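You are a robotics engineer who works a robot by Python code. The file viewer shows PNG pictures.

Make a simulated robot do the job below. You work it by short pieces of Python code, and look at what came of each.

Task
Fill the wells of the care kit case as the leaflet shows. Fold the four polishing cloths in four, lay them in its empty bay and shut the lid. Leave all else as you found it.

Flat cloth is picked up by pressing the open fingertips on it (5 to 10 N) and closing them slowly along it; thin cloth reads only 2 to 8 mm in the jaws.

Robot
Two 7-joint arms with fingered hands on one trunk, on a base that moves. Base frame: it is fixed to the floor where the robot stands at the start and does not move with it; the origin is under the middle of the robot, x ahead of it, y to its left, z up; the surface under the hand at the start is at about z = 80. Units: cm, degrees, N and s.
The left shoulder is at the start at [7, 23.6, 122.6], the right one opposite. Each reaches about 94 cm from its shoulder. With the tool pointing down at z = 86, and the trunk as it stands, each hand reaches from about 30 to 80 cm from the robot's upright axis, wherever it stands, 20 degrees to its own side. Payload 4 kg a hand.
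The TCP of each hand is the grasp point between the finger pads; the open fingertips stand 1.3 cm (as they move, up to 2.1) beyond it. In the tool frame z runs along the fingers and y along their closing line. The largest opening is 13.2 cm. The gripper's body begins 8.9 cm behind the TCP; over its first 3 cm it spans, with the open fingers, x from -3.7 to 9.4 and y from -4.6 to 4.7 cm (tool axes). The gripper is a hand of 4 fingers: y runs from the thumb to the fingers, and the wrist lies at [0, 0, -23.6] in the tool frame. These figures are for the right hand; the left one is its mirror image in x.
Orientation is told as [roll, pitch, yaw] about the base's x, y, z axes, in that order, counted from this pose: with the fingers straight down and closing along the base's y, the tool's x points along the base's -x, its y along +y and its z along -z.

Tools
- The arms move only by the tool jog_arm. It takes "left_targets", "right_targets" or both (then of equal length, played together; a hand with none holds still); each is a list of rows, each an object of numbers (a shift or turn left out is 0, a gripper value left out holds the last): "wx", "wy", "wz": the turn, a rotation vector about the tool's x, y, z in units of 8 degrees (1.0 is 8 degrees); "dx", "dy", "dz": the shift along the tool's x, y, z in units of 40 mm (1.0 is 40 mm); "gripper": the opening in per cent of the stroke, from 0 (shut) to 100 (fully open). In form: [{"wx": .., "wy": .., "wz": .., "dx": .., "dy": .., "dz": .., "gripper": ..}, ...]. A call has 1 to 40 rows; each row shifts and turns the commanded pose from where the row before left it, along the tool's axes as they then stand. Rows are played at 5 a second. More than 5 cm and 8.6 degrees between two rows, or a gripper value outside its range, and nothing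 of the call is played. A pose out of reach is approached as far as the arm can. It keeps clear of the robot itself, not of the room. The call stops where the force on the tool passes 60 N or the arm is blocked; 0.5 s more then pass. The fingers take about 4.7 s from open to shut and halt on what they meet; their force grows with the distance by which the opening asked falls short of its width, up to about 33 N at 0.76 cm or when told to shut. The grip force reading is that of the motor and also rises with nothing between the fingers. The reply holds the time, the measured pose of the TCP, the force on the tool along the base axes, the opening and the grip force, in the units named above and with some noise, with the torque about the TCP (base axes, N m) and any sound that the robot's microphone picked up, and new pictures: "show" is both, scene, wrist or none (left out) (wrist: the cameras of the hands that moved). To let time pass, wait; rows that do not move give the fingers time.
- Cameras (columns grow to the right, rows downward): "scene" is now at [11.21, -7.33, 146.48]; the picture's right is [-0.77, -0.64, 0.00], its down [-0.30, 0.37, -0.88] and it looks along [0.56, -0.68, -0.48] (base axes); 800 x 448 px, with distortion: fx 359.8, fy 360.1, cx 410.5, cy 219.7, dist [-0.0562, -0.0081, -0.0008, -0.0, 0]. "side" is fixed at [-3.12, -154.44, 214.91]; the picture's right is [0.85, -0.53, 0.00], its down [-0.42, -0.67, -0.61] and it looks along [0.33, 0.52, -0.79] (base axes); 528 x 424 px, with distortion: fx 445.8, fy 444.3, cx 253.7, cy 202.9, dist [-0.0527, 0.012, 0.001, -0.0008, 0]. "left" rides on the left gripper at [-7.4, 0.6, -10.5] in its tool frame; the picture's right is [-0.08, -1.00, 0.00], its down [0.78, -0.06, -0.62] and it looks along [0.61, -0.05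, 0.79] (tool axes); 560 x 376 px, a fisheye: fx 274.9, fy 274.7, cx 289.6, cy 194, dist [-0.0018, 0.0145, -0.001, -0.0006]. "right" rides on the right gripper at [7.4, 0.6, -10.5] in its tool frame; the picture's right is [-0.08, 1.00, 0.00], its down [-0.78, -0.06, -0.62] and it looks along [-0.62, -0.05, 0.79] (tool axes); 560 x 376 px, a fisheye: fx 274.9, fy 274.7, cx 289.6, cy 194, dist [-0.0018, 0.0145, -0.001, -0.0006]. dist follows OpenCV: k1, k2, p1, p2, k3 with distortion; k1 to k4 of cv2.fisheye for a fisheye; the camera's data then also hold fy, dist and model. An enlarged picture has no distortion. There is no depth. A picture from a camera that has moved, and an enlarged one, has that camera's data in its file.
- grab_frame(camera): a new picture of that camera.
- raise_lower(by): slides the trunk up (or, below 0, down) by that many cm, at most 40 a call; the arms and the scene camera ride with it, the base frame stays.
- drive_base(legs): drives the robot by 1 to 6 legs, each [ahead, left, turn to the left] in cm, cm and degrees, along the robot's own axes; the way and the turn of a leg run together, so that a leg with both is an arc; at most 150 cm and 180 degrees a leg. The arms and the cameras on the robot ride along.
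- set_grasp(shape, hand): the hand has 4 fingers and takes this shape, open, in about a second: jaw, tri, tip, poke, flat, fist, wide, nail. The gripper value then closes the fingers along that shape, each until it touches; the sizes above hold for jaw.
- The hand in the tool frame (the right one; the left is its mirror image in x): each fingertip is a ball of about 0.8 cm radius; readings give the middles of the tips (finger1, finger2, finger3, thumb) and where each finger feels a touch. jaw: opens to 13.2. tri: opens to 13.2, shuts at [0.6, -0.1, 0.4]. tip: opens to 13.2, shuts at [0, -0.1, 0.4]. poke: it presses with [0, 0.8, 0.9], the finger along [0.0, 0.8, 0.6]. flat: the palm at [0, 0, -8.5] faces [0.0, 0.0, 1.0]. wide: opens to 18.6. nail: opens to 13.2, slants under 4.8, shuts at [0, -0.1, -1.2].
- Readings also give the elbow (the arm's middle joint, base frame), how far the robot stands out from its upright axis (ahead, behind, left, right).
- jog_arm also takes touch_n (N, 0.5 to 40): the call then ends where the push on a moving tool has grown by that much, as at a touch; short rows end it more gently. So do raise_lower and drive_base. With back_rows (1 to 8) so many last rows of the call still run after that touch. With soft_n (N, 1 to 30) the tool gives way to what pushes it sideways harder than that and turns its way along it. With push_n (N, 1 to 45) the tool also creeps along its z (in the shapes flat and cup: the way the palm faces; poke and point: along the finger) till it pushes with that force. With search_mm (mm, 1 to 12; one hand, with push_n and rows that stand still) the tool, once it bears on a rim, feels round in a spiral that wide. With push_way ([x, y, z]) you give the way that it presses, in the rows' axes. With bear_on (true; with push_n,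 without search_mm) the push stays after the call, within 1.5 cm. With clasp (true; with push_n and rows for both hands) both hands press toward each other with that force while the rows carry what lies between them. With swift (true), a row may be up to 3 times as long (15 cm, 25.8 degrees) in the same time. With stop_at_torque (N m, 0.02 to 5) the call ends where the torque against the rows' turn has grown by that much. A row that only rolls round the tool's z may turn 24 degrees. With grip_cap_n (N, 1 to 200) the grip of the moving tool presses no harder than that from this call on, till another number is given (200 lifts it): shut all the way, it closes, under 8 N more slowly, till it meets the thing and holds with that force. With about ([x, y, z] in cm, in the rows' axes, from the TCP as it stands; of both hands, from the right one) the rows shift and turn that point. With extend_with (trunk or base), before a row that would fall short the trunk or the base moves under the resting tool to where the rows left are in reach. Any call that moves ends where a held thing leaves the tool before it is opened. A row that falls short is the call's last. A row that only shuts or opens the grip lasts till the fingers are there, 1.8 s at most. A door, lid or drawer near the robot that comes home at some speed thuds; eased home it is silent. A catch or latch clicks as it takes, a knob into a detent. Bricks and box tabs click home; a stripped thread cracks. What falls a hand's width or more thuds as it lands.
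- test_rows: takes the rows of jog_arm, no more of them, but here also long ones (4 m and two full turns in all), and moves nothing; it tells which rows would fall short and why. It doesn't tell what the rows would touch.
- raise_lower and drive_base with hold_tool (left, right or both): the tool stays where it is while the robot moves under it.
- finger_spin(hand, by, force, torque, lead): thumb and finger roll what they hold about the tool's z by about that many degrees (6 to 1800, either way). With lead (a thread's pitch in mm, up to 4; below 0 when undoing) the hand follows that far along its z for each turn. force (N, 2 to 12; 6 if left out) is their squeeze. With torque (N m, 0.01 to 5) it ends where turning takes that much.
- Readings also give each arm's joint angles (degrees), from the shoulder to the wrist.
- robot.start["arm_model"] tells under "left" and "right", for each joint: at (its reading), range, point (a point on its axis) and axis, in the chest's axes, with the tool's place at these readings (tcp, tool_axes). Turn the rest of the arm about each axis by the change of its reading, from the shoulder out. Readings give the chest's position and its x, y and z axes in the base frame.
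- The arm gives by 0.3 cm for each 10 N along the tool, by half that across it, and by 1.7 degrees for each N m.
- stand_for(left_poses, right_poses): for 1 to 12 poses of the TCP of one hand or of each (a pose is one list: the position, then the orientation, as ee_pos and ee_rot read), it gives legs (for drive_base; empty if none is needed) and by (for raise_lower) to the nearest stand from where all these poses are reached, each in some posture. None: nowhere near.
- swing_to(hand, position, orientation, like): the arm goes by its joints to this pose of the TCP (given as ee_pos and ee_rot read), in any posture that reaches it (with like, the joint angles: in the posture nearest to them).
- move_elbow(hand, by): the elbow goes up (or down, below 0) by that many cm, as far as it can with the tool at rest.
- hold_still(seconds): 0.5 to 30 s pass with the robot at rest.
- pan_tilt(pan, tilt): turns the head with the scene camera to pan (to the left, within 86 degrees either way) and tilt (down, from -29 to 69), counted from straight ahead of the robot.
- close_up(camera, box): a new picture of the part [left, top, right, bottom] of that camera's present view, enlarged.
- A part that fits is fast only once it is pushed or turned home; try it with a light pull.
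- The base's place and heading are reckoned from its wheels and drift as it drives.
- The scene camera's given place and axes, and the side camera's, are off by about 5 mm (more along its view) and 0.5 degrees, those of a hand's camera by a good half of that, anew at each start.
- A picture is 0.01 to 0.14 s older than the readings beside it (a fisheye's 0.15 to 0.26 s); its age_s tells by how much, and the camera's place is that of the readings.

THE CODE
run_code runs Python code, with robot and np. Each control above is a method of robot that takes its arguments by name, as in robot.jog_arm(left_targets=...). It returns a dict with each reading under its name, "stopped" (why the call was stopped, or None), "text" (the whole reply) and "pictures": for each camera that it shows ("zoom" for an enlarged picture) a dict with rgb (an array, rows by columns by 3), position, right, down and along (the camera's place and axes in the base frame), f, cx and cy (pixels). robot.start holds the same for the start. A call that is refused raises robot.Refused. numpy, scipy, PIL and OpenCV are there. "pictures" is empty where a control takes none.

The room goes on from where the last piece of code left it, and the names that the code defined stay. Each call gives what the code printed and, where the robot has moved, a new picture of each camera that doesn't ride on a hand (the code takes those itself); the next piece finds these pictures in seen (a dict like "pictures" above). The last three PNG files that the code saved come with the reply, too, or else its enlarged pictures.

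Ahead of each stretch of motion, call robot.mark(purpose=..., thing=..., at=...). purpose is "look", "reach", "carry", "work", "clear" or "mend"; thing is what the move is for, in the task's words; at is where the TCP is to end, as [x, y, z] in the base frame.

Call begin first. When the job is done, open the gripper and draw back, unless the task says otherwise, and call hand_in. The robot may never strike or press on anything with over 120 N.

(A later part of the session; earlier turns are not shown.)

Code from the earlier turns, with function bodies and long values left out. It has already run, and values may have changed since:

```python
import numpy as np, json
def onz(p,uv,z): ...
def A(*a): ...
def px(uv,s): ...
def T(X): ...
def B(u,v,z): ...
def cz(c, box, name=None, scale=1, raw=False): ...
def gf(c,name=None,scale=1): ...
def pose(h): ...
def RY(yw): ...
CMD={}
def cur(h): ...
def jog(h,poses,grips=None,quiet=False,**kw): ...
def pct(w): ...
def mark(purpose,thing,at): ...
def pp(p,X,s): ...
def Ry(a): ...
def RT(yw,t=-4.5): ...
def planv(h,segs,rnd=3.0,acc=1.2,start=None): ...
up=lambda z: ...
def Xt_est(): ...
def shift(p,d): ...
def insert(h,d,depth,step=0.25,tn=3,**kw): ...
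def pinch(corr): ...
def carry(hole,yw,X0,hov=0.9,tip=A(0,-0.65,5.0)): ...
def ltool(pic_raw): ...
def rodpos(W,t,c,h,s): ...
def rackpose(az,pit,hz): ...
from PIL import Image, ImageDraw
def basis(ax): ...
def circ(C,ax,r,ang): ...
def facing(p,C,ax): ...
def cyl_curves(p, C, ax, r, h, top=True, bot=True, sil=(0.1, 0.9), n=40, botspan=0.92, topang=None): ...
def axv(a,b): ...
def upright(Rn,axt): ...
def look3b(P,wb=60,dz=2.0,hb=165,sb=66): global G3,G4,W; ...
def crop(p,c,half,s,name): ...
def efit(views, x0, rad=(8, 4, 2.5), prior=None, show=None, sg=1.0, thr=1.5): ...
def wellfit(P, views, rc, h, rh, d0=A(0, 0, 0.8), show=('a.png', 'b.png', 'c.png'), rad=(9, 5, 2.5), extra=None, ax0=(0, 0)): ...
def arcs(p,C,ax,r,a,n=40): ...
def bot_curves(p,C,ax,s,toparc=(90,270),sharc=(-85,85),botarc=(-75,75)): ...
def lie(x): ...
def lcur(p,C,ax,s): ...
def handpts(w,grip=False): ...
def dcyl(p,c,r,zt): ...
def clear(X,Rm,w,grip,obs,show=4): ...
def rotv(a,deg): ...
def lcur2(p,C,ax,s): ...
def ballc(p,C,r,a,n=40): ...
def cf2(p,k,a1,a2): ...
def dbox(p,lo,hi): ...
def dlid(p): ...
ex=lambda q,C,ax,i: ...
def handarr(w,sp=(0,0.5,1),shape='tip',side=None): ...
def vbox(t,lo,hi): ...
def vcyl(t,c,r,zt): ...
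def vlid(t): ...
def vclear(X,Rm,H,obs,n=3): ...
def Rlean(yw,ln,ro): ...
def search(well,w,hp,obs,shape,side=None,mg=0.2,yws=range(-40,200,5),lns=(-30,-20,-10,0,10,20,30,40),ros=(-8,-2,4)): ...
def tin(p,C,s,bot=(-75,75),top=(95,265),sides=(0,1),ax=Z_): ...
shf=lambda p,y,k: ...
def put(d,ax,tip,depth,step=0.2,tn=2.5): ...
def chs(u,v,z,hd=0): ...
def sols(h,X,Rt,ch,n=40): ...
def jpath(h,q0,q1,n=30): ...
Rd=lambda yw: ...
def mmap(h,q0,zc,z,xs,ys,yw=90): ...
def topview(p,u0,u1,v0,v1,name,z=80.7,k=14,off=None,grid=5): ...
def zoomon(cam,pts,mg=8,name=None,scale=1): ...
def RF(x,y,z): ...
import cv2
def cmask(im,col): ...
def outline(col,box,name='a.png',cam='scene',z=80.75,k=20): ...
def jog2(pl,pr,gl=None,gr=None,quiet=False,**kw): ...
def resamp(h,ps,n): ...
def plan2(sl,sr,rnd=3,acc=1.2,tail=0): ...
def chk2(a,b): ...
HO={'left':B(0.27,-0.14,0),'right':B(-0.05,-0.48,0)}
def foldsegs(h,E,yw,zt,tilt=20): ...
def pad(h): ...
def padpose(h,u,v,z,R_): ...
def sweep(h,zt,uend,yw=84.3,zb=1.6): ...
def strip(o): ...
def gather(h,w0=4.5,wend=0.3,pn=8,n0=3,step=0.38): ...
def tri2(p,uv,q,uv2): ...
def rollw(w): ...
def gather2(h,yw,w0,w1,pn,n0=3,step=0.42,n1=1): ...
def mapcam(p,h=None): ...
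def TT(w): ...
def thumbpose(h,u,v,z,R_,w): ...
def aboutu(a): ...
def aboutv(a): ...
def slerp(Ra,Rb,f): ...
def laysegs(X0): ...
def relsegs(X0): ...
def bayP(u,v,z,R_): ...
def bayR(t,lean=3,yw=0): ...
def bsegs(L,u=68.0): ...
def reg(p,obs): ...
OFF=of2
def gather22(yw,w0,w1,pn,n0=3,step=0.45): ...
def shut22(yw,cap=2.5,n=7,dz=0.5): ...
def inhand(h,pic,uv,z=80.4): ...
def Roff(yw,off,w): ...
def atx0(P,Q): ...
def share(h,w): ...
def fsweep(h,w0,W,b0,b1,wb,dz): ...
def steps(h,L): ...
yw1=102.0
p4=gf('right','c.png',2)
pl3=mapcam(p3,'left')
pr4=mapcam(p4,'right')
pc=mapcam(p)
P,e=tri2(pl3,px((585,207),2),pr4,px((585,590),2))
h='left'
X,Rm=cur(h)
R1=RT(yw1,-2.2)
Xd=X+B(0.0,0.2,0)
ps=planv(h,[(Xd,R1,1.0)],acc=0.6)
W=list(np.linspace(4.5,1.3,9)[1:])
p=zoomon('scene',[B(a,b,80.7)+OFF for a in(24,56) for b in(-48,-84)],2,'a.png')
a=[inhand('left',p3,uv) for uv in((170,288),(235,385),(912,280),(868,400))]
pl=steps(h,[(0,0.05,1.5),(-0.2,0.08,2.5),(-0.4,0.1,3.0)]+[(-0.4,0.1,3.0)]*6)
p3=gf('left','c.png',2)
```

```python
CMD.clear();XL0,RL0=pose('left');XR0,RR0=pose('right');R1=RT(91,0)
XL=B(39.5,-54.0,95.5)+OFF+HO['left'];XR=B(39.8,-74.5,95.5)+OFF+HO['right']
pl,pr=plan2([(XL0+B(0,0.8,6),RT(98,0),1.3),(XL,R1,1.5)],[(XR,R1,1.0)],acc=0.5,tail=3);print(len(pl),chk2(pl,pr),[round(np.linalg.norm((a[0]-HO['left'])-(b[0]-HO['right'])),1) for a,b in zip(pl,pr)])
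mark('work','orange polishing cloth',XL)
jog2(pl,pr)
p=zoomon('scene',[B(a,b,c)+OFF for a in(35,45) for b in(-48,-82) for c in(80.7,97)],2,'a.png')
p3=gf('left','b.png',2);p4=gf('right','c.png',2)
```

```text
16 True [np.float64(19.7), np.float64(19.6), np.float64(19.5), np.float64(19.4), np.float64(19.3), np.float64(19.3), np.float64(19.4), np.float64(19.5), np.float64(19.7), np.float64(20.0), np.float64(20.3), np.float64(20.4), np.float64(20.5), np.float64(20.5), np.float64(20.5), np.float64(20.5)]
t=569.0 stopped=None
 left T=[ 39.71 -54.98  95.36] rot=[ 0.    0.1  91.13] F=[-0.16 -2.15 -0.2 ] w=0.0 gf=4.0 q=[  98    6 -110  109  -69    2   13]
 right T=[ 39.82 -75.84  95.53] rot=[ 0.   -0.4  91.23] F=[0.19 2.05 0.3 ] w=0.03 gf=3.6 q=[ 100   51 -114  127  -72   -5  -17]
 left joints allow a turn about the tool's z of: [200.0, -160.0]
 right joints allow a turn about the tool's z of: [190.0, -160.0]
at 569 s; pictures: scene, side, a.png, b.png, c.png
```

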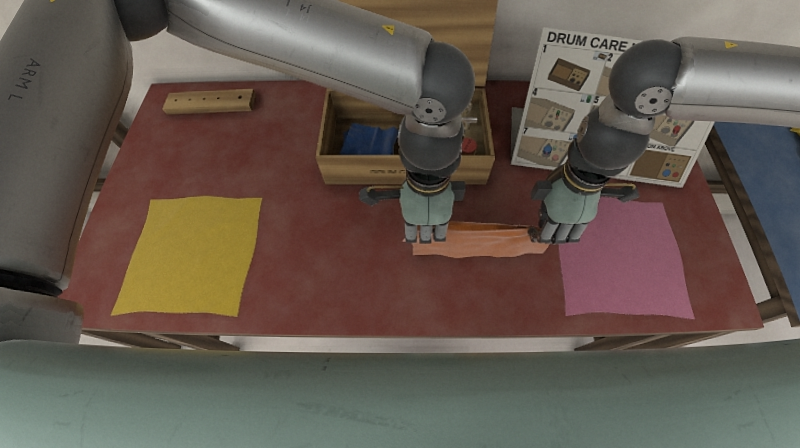

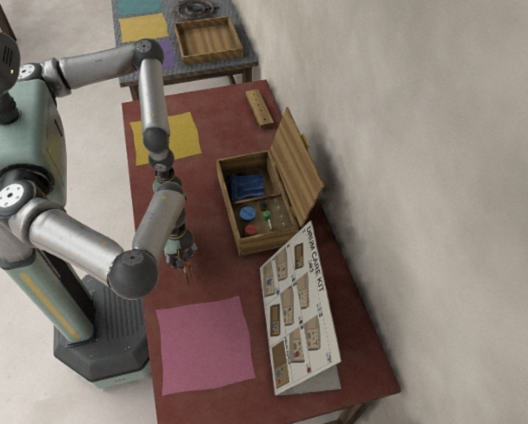

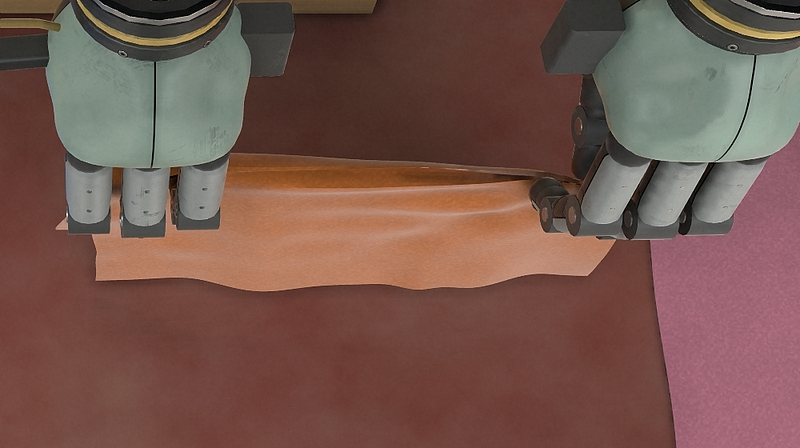

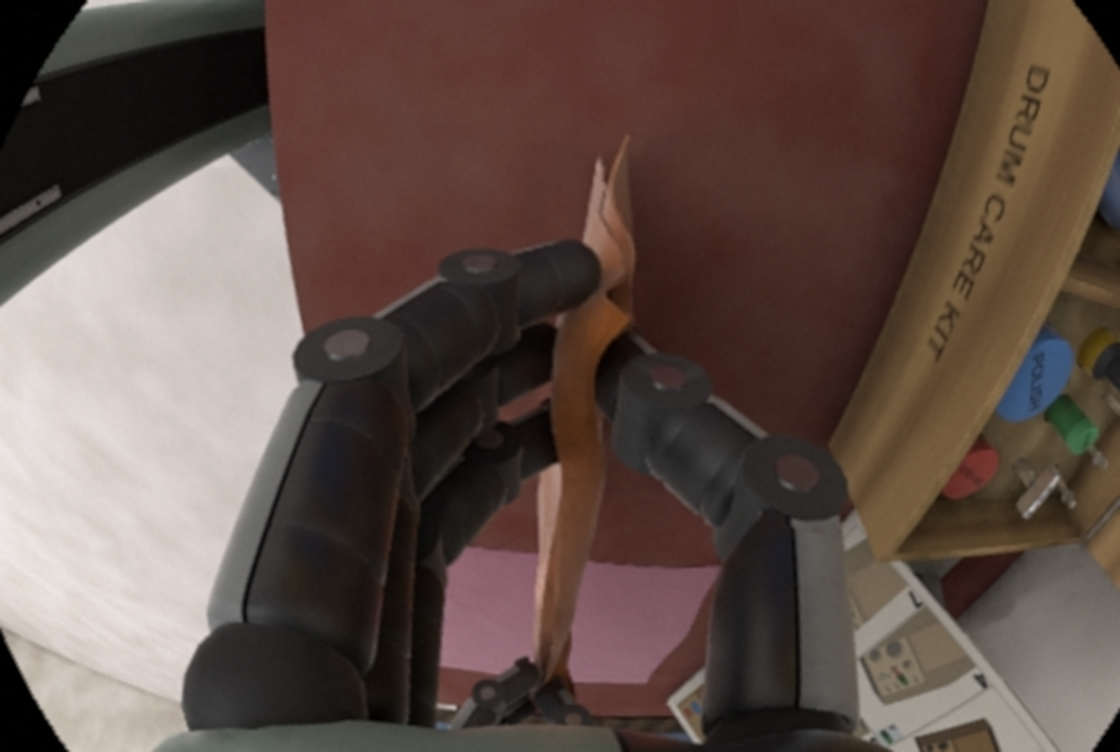

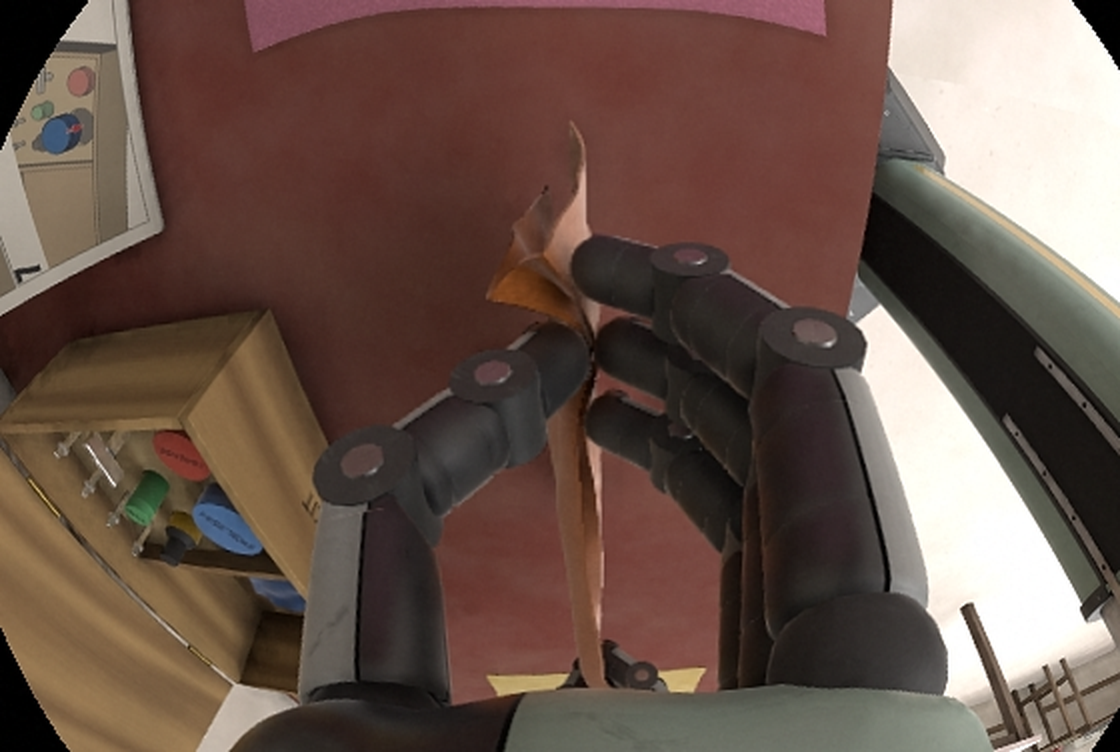

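```python
pl3=mapcam(p3,'left');pr4=mapcam(p4,'right');pc=mapcam(p)
for n,c_,a,b in(('near L',pl3,(599,158),(96,280)),('far L',pl3,(627,135),(55,228)),('near R',pr4,(572,122),(588,275))):
    P,e=tri2(c_,px(a,2),pc,b);print(n,T(P),round(e,2))
p2=zoomon('side',[B(a,b,c) for a in(35,45) for b in(-72,-80) for c in (82,97)],2,'b.png',2)
for z in(84,85,86,87,88): print(z,T(onz(pr4,px((546,187),2),z)),pp(p2,onz(pr4,px((546,187),2),z),2))
```

```text
near L [ 40.46 -52.29  82.24] 0.4
far L [ 40.94 -49.99  87.73] 0.19
near R [ 39.88 -78.18  83.99] 0.2
84 [ 41.18 -75.42  84.  ] [619. 522.]
85 [ 41.1  -75.73  85.  ] [612.6 513. ]
86 [ 41.02 -76.04  86.  ] [606.  503.8]
87 [ 40.94 -76.35  87.  ] [599.4 494.6]
88 [ 40.87 -76.66  88.  ] [592.7 485.2]
at 569 s; pictures: b.png
```

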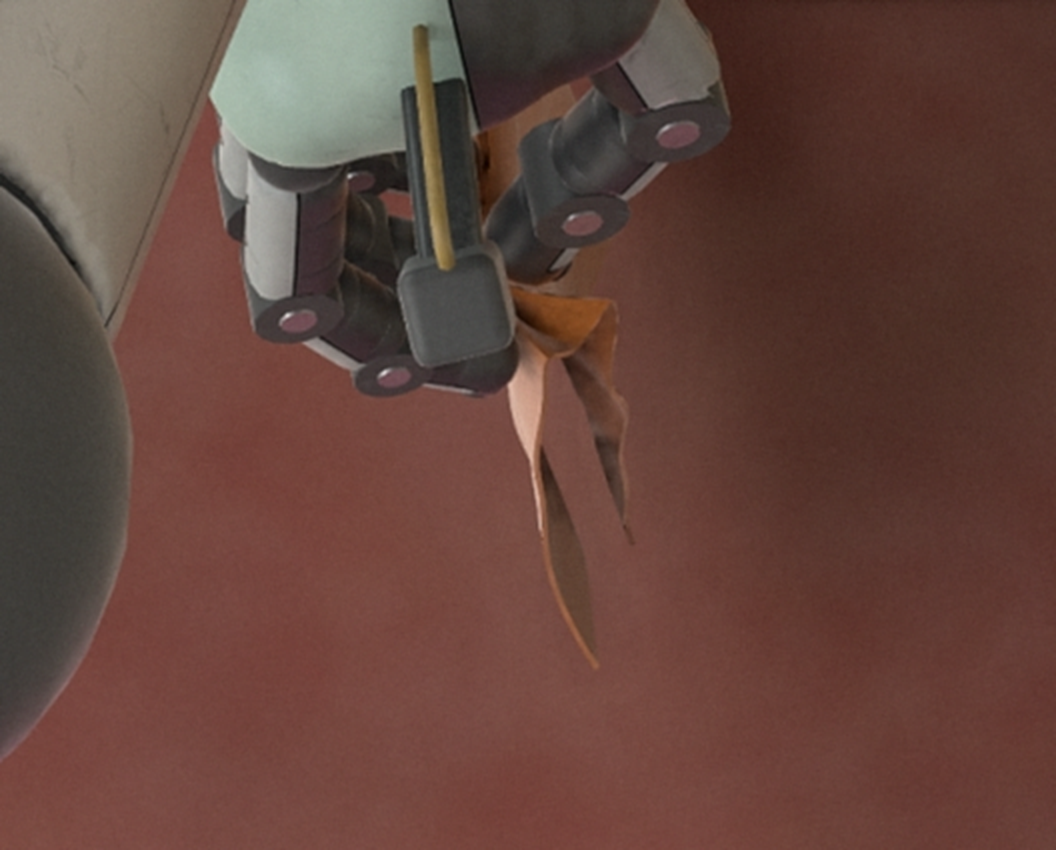

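```python
R1=RT(91,0)
def awaysegs(h,v):
    return [(B(u,v,z)+OFF+HO[h],R1,s) for u,z,s in((33.0,94.8,2.2),(39.5,90.0,1.6),(46.0,83.2,1.3))]
pl,pr=plan2(awaysegs('left',-41.0),awaysegs('right',-61.3),rnd=1.2,acc=0.6);print(len(pl),chk2(pl,pr))
XL1=pl[-1][0];XR1=pr[-1][0]
mark('mend','orange polishing cloth',XL1)
jog2(pl,pr)
pl,pr=plan2([(XL1+B(1.5,0,0),R1,0.5),(XL1+B(1.0,0,7),R1,2.0)],[(XR1+B(1.5,0,0),R1,0.5),(XR1+B(1.0,0,7),R1,2.0)],rnd=0.8,acc=0.6,tail=2)
jog2([cur('left')]+pl,[cur('right')]+pr,[pct(6.0)]+[None]*len(pl),grip_cap_n=200)
p=zoomon('scene',[B(a,b,80.7)+OFF for a in(26,54) for b in(-34,-70)],2,'a.png')
p3=gf('left','b.png',2);p4=gf('right','c.png',2)
```

```text
22 True
t=574.0 stopped=None
 left T=[ 46.24 -41.97  83.07] rot=[ 0.    0.   91.13] F=[-0.67 -0.21  0.4 ] w=0.0 gf=3.9 q=[  88   21 -122   99  -58   -7  -12]
 right T=[ 45.92 -62.57  83.26] rot=[ 0.   -0.3  91.23] F=[0.01 0.63 0.3 ] w=0.03 gf=3.6 q=[  86   22 -118   99  -61   -9  -16]
 left joints allow a turn about the tool's z of: [170.0, -190.0]
 right joints allow a turn about the tool's z of: [190.0, -170.0]
t=577.5 stopped=None
 left T=[ 47.24 -41.9   90.04] rot=[-0.1   0.1  91.13] F=[-0.41 -0.03  0.5 ] w=5.98 gf=0.1 q=[  95   24 -118  104  -64   -2  -10]
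 right T=[ 46.91 -62.61  90.29] rot=[-0.1  -0.3  91.23] F=[0.26 0.5  0.3 ] w=5.95 gf=0.0 q=[  93   24 -115  104  -66   -3  -12]
 left joints allow a turn about the tool's z of: [170.0, -190.0]
 right joints allow a turn about the tool's z of: [190.0, -170.0]
at 578 s; pictures: scene, side, a.png, b.png, c.png
```

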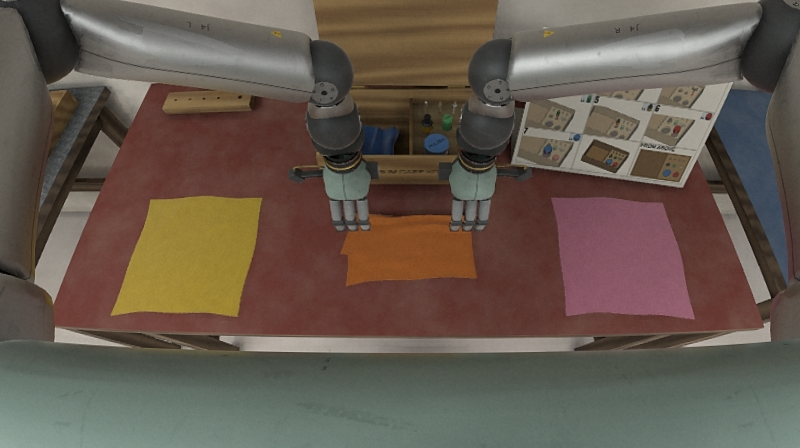

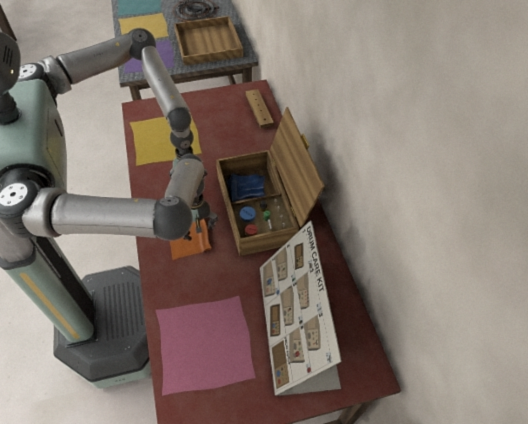

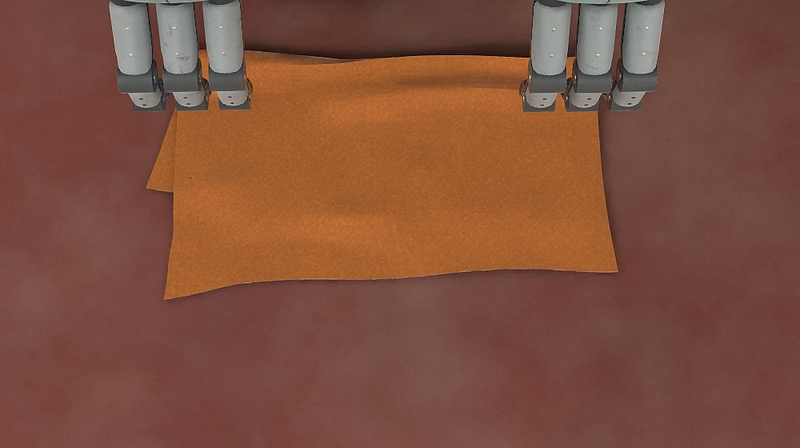

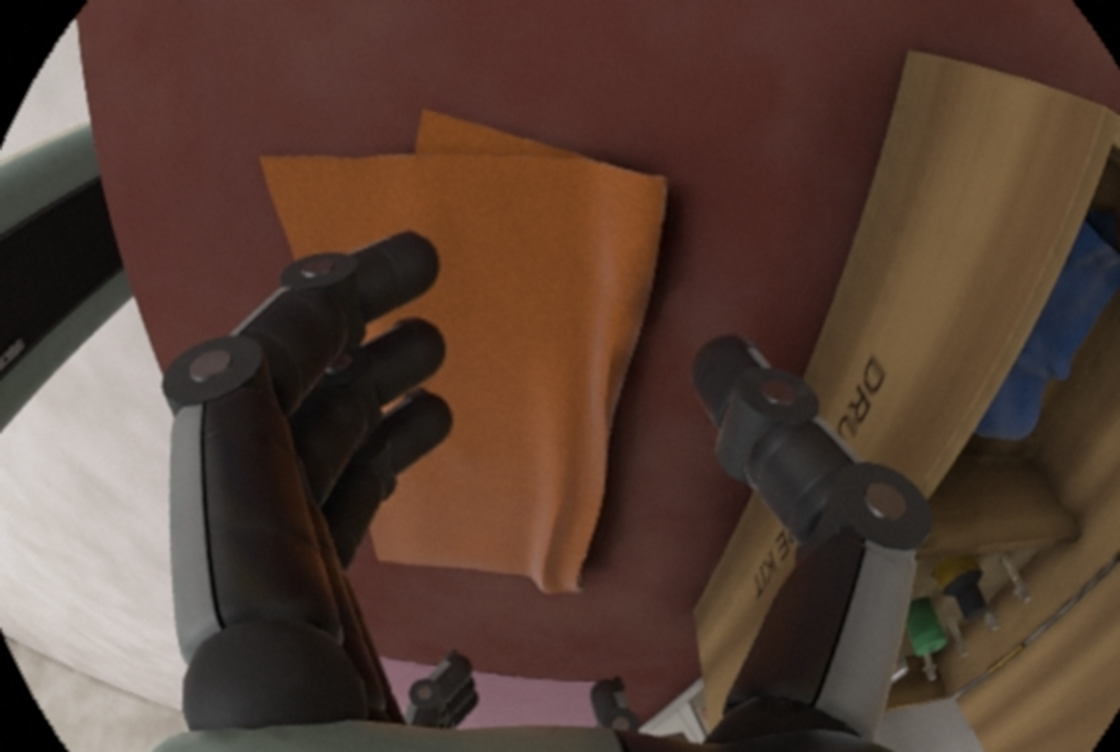

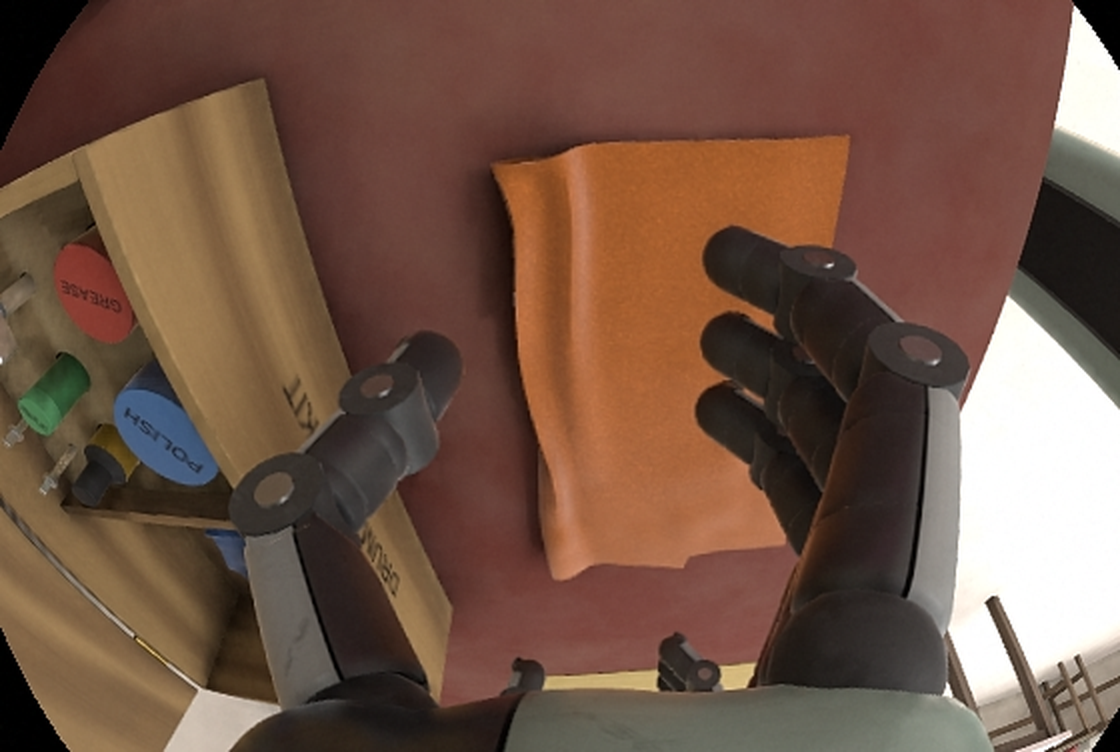

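```python
pl3=mapcam(p3,'left');pr4=mapcam(p4,'right');pc=mapcam(p)
for n,uv in dict(NL=(164,299),N1=(230,285),N2=(400,278),N3=(550,270),NR=(619,271),lowNL=(146,188),lowN=(173,192)).items(): print(n,T(onz(pc,uv,80.8)))
for n,uv in dict(FL=(665,178),F1=(630,350)).items(): print(n,T(onz(pl3,px(uv,2),81.6)))
for n,uv in dict(FR=(494,165),F1=(515,300)).items(): print(n,T(onz(pr4,px(uv,2),81.6)))
q=cz('right',[230,50,440,130],'c.png',2);q=zoomon('side',[B(a,b,80.7) for a in(30,50) for b in(-58,-68)],2,'b.png',2)
q=zoomon('scene',[B(a,b,80.7)+OFF for a in(31,44) for b in(-36,-67)],1);im=topview(q,31,44,-67,-36,None,z=80.8,k=30).astype(float)
g=cv2.GaussianBlur(im[...,0],(0,0),3);Image.fromarray(np.clip((g-np.median(g[100:250,200:700]))*12+128,0,255).astype(np.uint8)).save('a.png')
```

```text
NL [ 34.08 -38.23  80.8 ]
N1 [ 34.93 -42.05  80.8 ]
N2 [ 35.34 -52.08  80.8 ]
N3 [ 35.81 -60.98  80.8 ]
NR [ 35.74 -65.07  80.8 ]
lowNL [ 41.1  -36.54  80.8 ]
lowN [ 40.84 -38.22  80.8 ]
FL [ 50.16 -38.47  81.6 ]
F1 [ 50.01 -46.04  81.6 ]
FR [ 49.86 -64.12  81.6 ]
F1 [ 49.79 -58.34  81.6 ]
at 578 s; pictures: c.png, b.png, a.png
```

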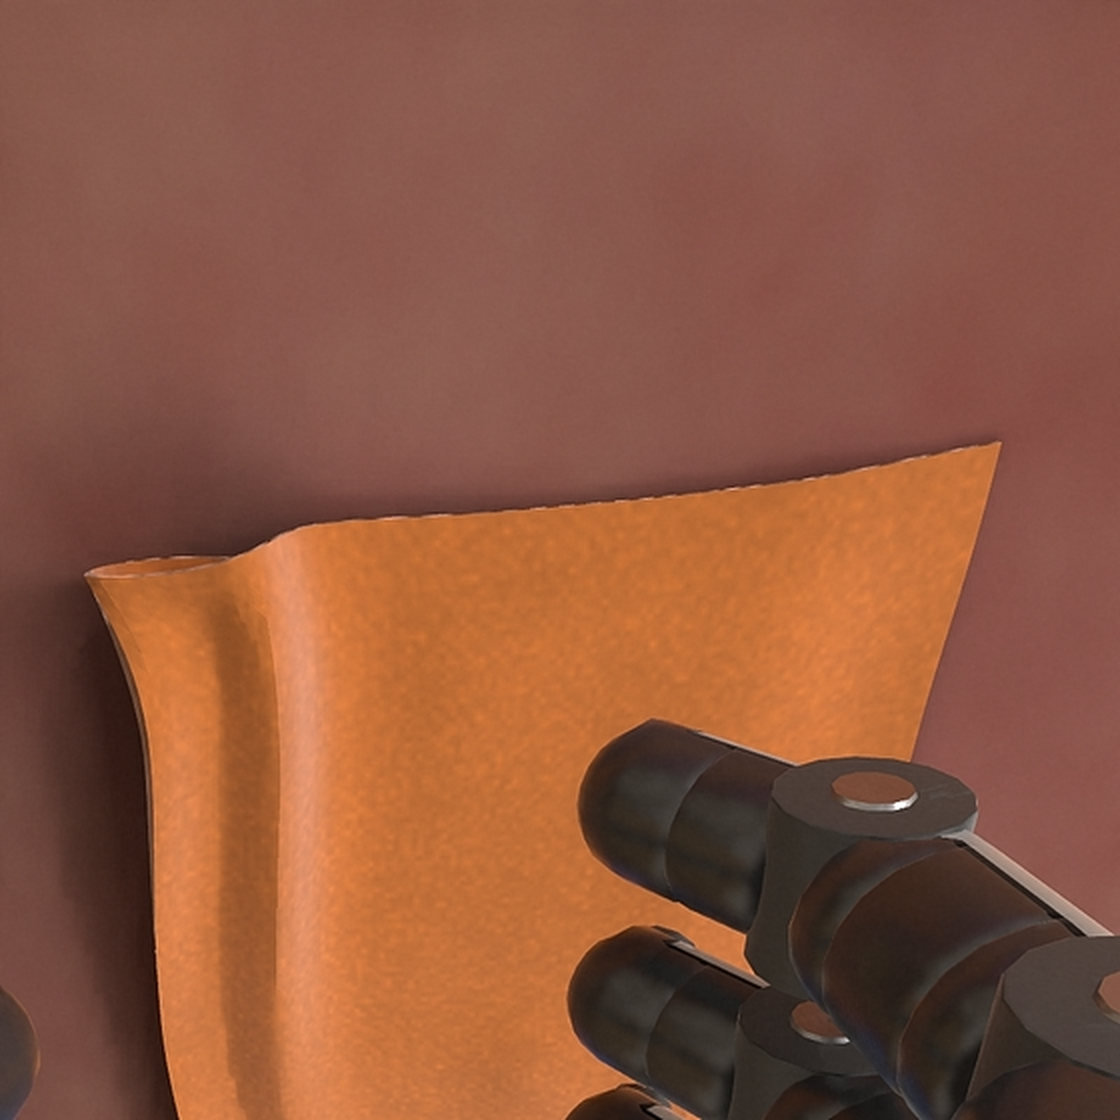

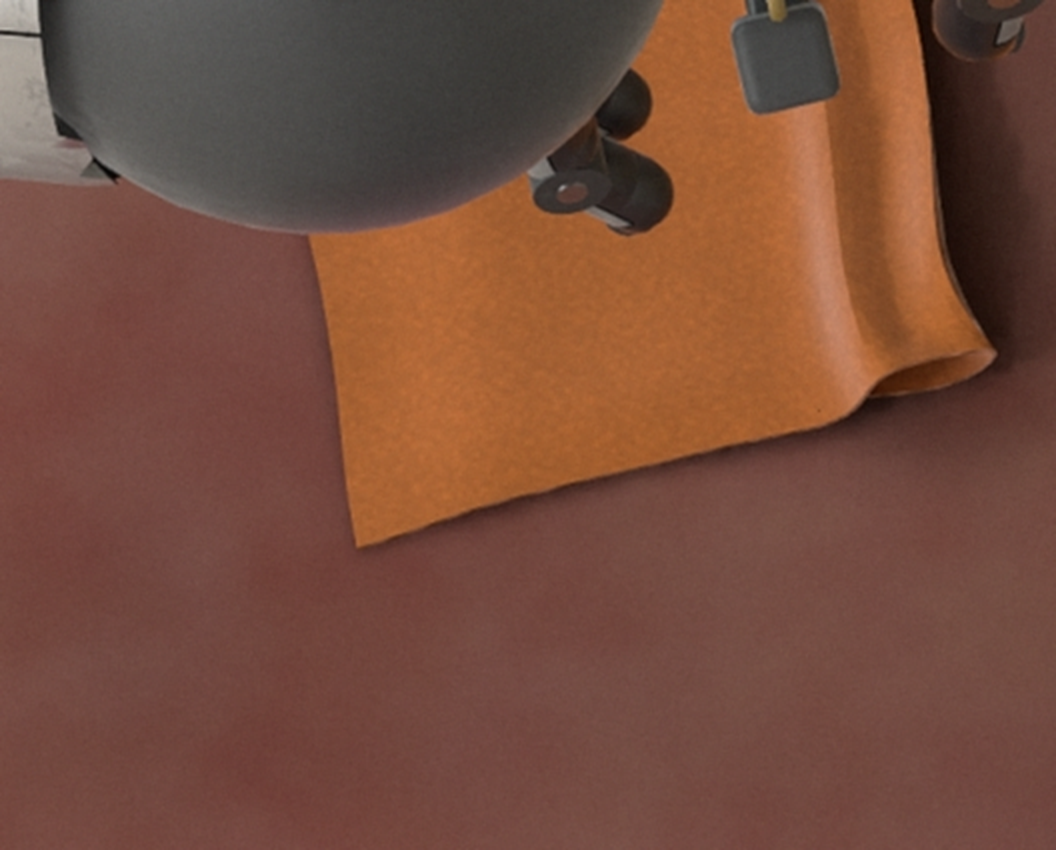

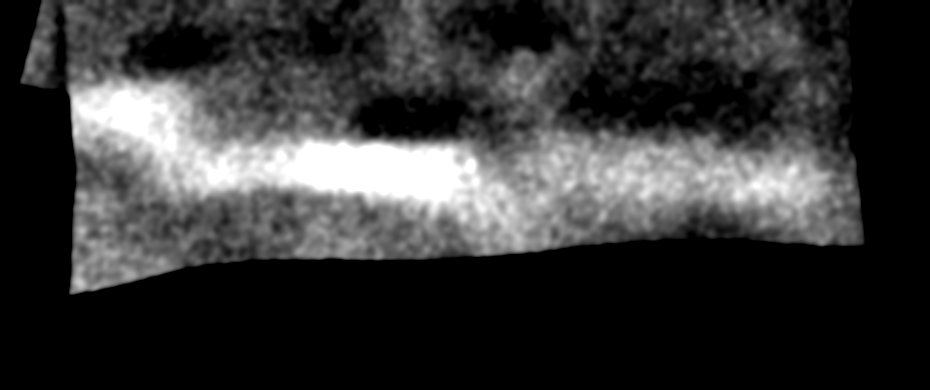

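```python
def FTw(w): return A(0,2.0+(w-2.4)/2,0.5)
def fingerpose(h,u,v,z,R_,w): return B(u,v,z)+OFF+HO[h]-R_@FTw(w)
wP=9.0;RLl=RT(97,10);RRl=RT(90,10)
XL=fingerpose('left',35.9,-41.2,81.5,RLl,wP);XR=fingerpose('right',37.0,-61.5,81.45,RRl,wP)
pl,pr=plan2([(XL+up(2.5),RLl,2.2),(XL,RLl,0.9)],[(XR+up(2.5),RRl,2.2),(XR,RRl,0.9)],rnd=1.2);print(len(pl),chk2(pl,pr))
mark('mend','orange polishing cloth',XL)
jog2(pl,pr,[pct(wP)]+[None]*(len(pl)-1))
pl,pr=plan2([(XL+B(5.5,1.5,0),RLl,0.6)],[(XR+B(3.2,1.5,0),RRl,0.4)],acc=0.3,tail=1)
jog2([(XL,RLl)]*3+pl,[(XR,RRl)]*3+pr,push_n=4)
p=zoomon('scene',[B(a,b,80.7)+OFF for a in(30,58) for b in(-33,-69)],2,'a.png')
p3=gf('left','b.png',2);p4=gf('right','c.png',2)
```

```text
8 True
t=579.6 stopped=None
 left T=[ 41.24 -41.53  82.74] rot=[-10.     0.3   97.03] F=[-0.7  -0.12  0.3 ] w=8.74 gf=0.1 q=[  86   22 -124  114  -59  -27    5]
 right T=[ 42.09 -62.82  82.96] rot=[-9.9  -0.1  90.13] F=[0.35 0.22 0.2 ] w=8.8 gf=0.1 q=[  84   24 -120  112  -60  -27   -5]
 left joints allow a turn about the tool's z of: [180.0, -170.0]
 right joints allow a turn about the tool's z of: [180.0, -180.0]
t=582.9 stopped=None
 left T=[ 46.69 -40.03  82.6 ] rot=[-9.8   0.2  97.03] F=[-0.69  0.52  3.  ] w=9.02 gf=0.0 q=[  87   25 -123  105  -56  -21   -5]
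 right T=[ 45.27 -61.33  82.52] rot=[-9.6   0.   90.13] F=[-0.7  -0.43  4.6 ] w=9.02 gf=0.1 q=[  83   21 -119  105  -59  -23   -9]
 left joints allow a turn about the tool's z of: [180.0, -190.0]
 right joints allow a turn about the tool's z of: [190.0, -170.0]
at 583 s; pictures: scene, side, a.png, b.png, c.png
```

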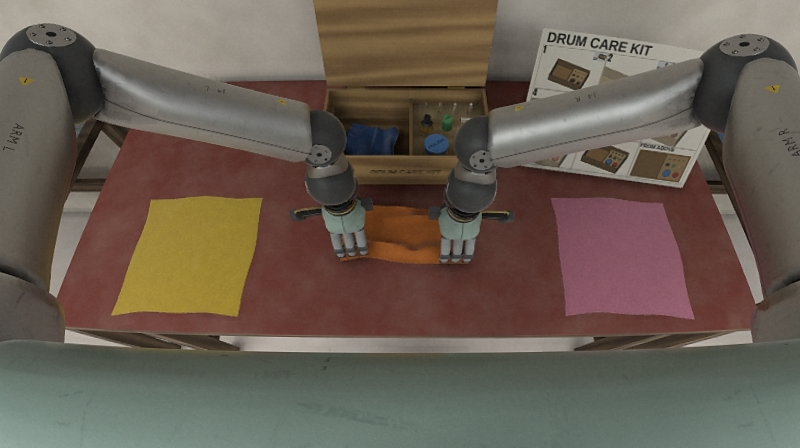

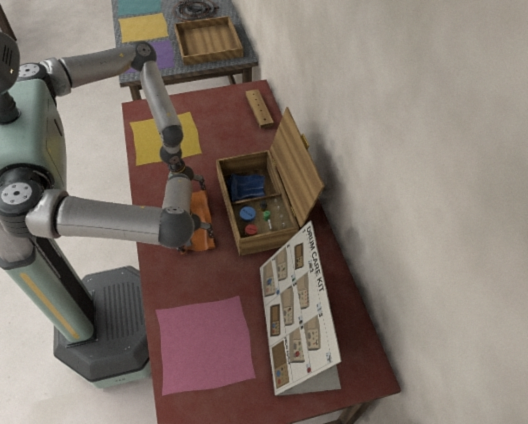

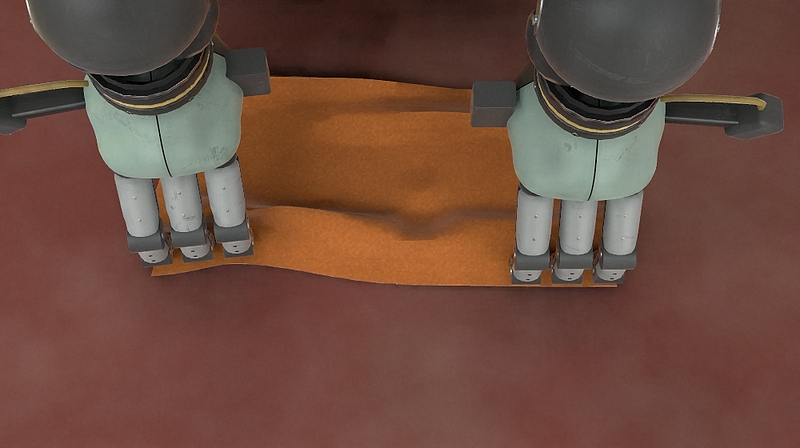

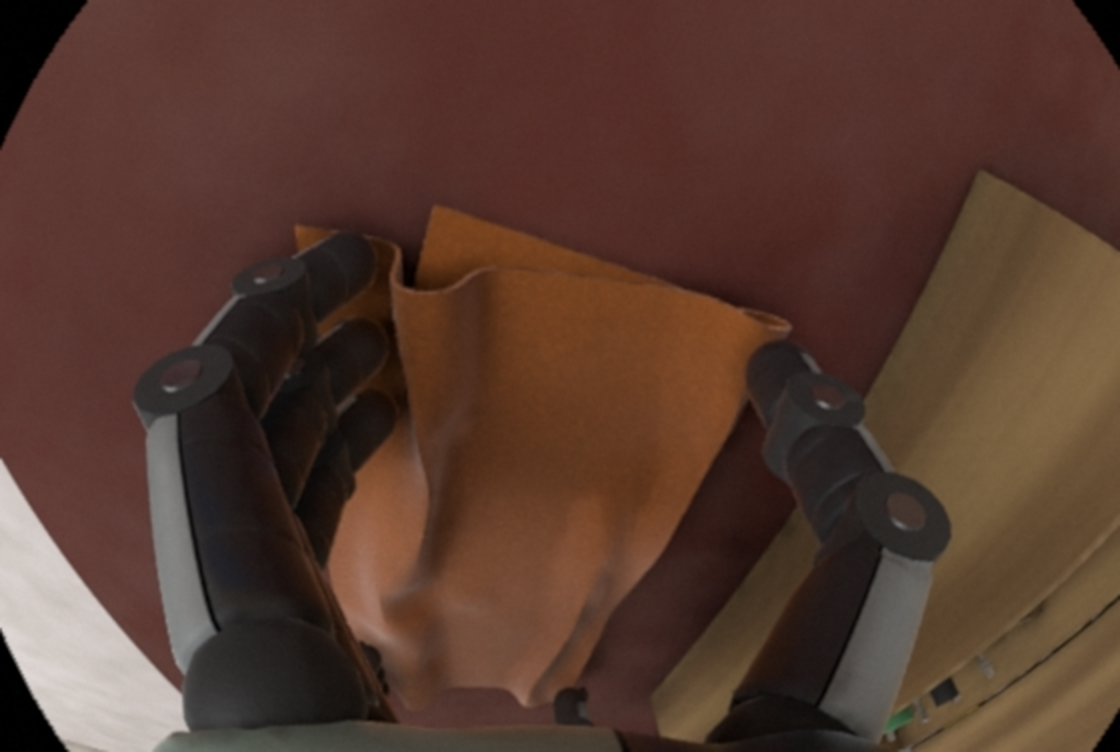

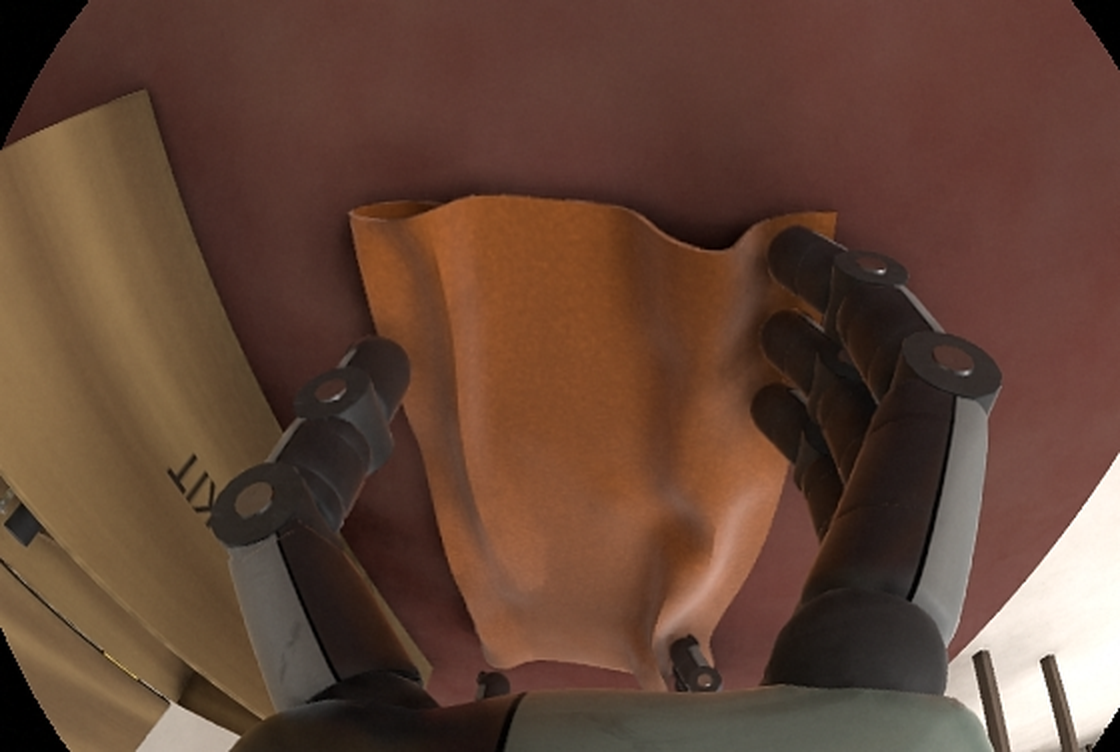

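```python
for h_,pic,pts in(('left',p3,dict(edge=(296,226),edge2=(318,335),nearfoot=(398,245),farfoot=(490,268),farfoot2=(475,400),lowcorner=(435,207),lowedge=(418,275))),('right',p4,dict(edge=(836,212),edge2=(830,320),nearfoot=(770,218),farfoot=(630,208),farfoot2=(630,350)))):
    X,Rm=pose(h_);yw_=np.arctan2(Rm[1,1],Rm[0,1]);ey=A(np.cos(yw_),np.sin(yw_),0);print(h_,'finger y',round((Rm@FTw(9))@ey,2),'z',(X+Rm@FTw(9))[2].round(2),{k:inhand(h_,pic,uv,80.5).tolist() for k,uv in pts.items()})
```

```text
left finger y 5.14 z 81.21 {'edge': [-3.09, 6.37], 'edge2': [0.03, 6.33], 'nearfoot': [-2.41, 3.9], 'farfoot': [-1.69, 1.68], 'farfoot2': [2.51, 2.16], 'lowcorner': [-3.34, 2.96], 'lowedge': [-1.57, 3.46]}
right finger y 5.14 z 81.14 {'edge': [3.4, 6.19], 'edge2': [0.36, 6.46], 'nearfoot': [3.15, 4.56], 'farfoot': [3.34, 1.19], 'farfoot2': [-0.81, 1.01]}
at 583 s; pictures: none, as the robot has not moved
```

```python
def aboutfinger(h,w0,L,yw):
    X,Rm=pose(h);F=X+Rm@FTw(w0);ey=RY(yw)[:,1];o=[]
    for w,t,dy,dz in L:
        R_=RT(yw,t);o.append((F+ey*dy+up(dz)-R_@FTw(w),R_))
    return o
def ramp(w0,w1,t0,d1,n):
    L=[]
    for f in np.linspace(0,1,n+1)[1:]:
        w=w0+(w1-w0)*f;d0=(w0+1.9)*np.sin(np.radians(t0));d=d0+(d1-0.1-d0)*max(0,(f-0.35)/0.65)**1.3;L.append((w,np.degrees(np.arcsin(d/(w+1.9))),0,0.04))
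    return L
CMD.clear();LL=ramp(9,2.5,9.8,0.22,14);LR=ramp(9,3.1,9.6,0.18,14)
pl=aboutfinger('left',9,LL,97);pr=aboutfinger('right',9,LR,90);print([round(x[1],1) for x in LL])
mark('mend','orange polishing cloth',pl[-1][0])
jog2(pl+[pl[-1]]*2,pr+[pr[-1]]*2,[pct(x[0]) for x in LL]+[None]*2,[pct(x[0]) for x in LR]+[None]*2,grip_cap_n=6);CMD.clear()
for h_ in('left','right'): share(h_,2.8)
q=cz('left',[200,100,370,250],'b.png',2);q=cz('right',[210,90,380,260],'c.png',2)
```

```text
[np.float64(10.2), np.float64(10.7), np.float64(11.3), np.float64(11.8), np.float64(12.5), np.float64(12.4), np.float64(12.1), np.float64(11.5), np.float64(10.6), np.float64(9.5), np.float64(8.2), np.float64(6.4), np.float64(4.3), np.float64(1.6)]
t=586.9 stopped=stopped in row 16 (right hand): the held thing left the tool; the commanded pose is now the measured one
 left T=[ 43.62 -40.39  81.71] rot=[-2.   -0.1  96.93] F=[-0.82 -0.05  2.2 ] w=2.05 gf=1.1 q=[  85   24 -122  104  -58  -14   -6]
 right T=[ 42.51 -61.33  81.72] rot=[-1.5  -0.1  89.73] F=[0.07 0.13 2.2 ] w=3.01 gf=0.1 q=[  82   21 -118  103  -61  -16  -10]
 left joints allow a turn about the tool's z of: [170.0, -190.0]
 right joints allow a turn about the tool's z of: [190.0, -170.0]
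 stopped in row 16 (right hand): the held thing left the tool; the commanded pose is now the measured one
left Fz 1.7 Fy 0.6 centre of pressure y 0.19 of +- 2.3 [[-2.31, 1.56, 0.48], [-0.02, 1.69, 0.53], [2.27, 1.66, 0.54], [0.07, -1.9, 0.31]]
right Fz 1.8 Fy -0.4 centre of pressure y 6.4 of +- 2.3 [[2.25, 2.41, 0.58], [0.1, 2.25, 0.55], [-2.3, 2.26, 0.45], [-0.02, -2.43, 0.25]]
at 587 s; pictures: scene, side, b.png, c.png
```

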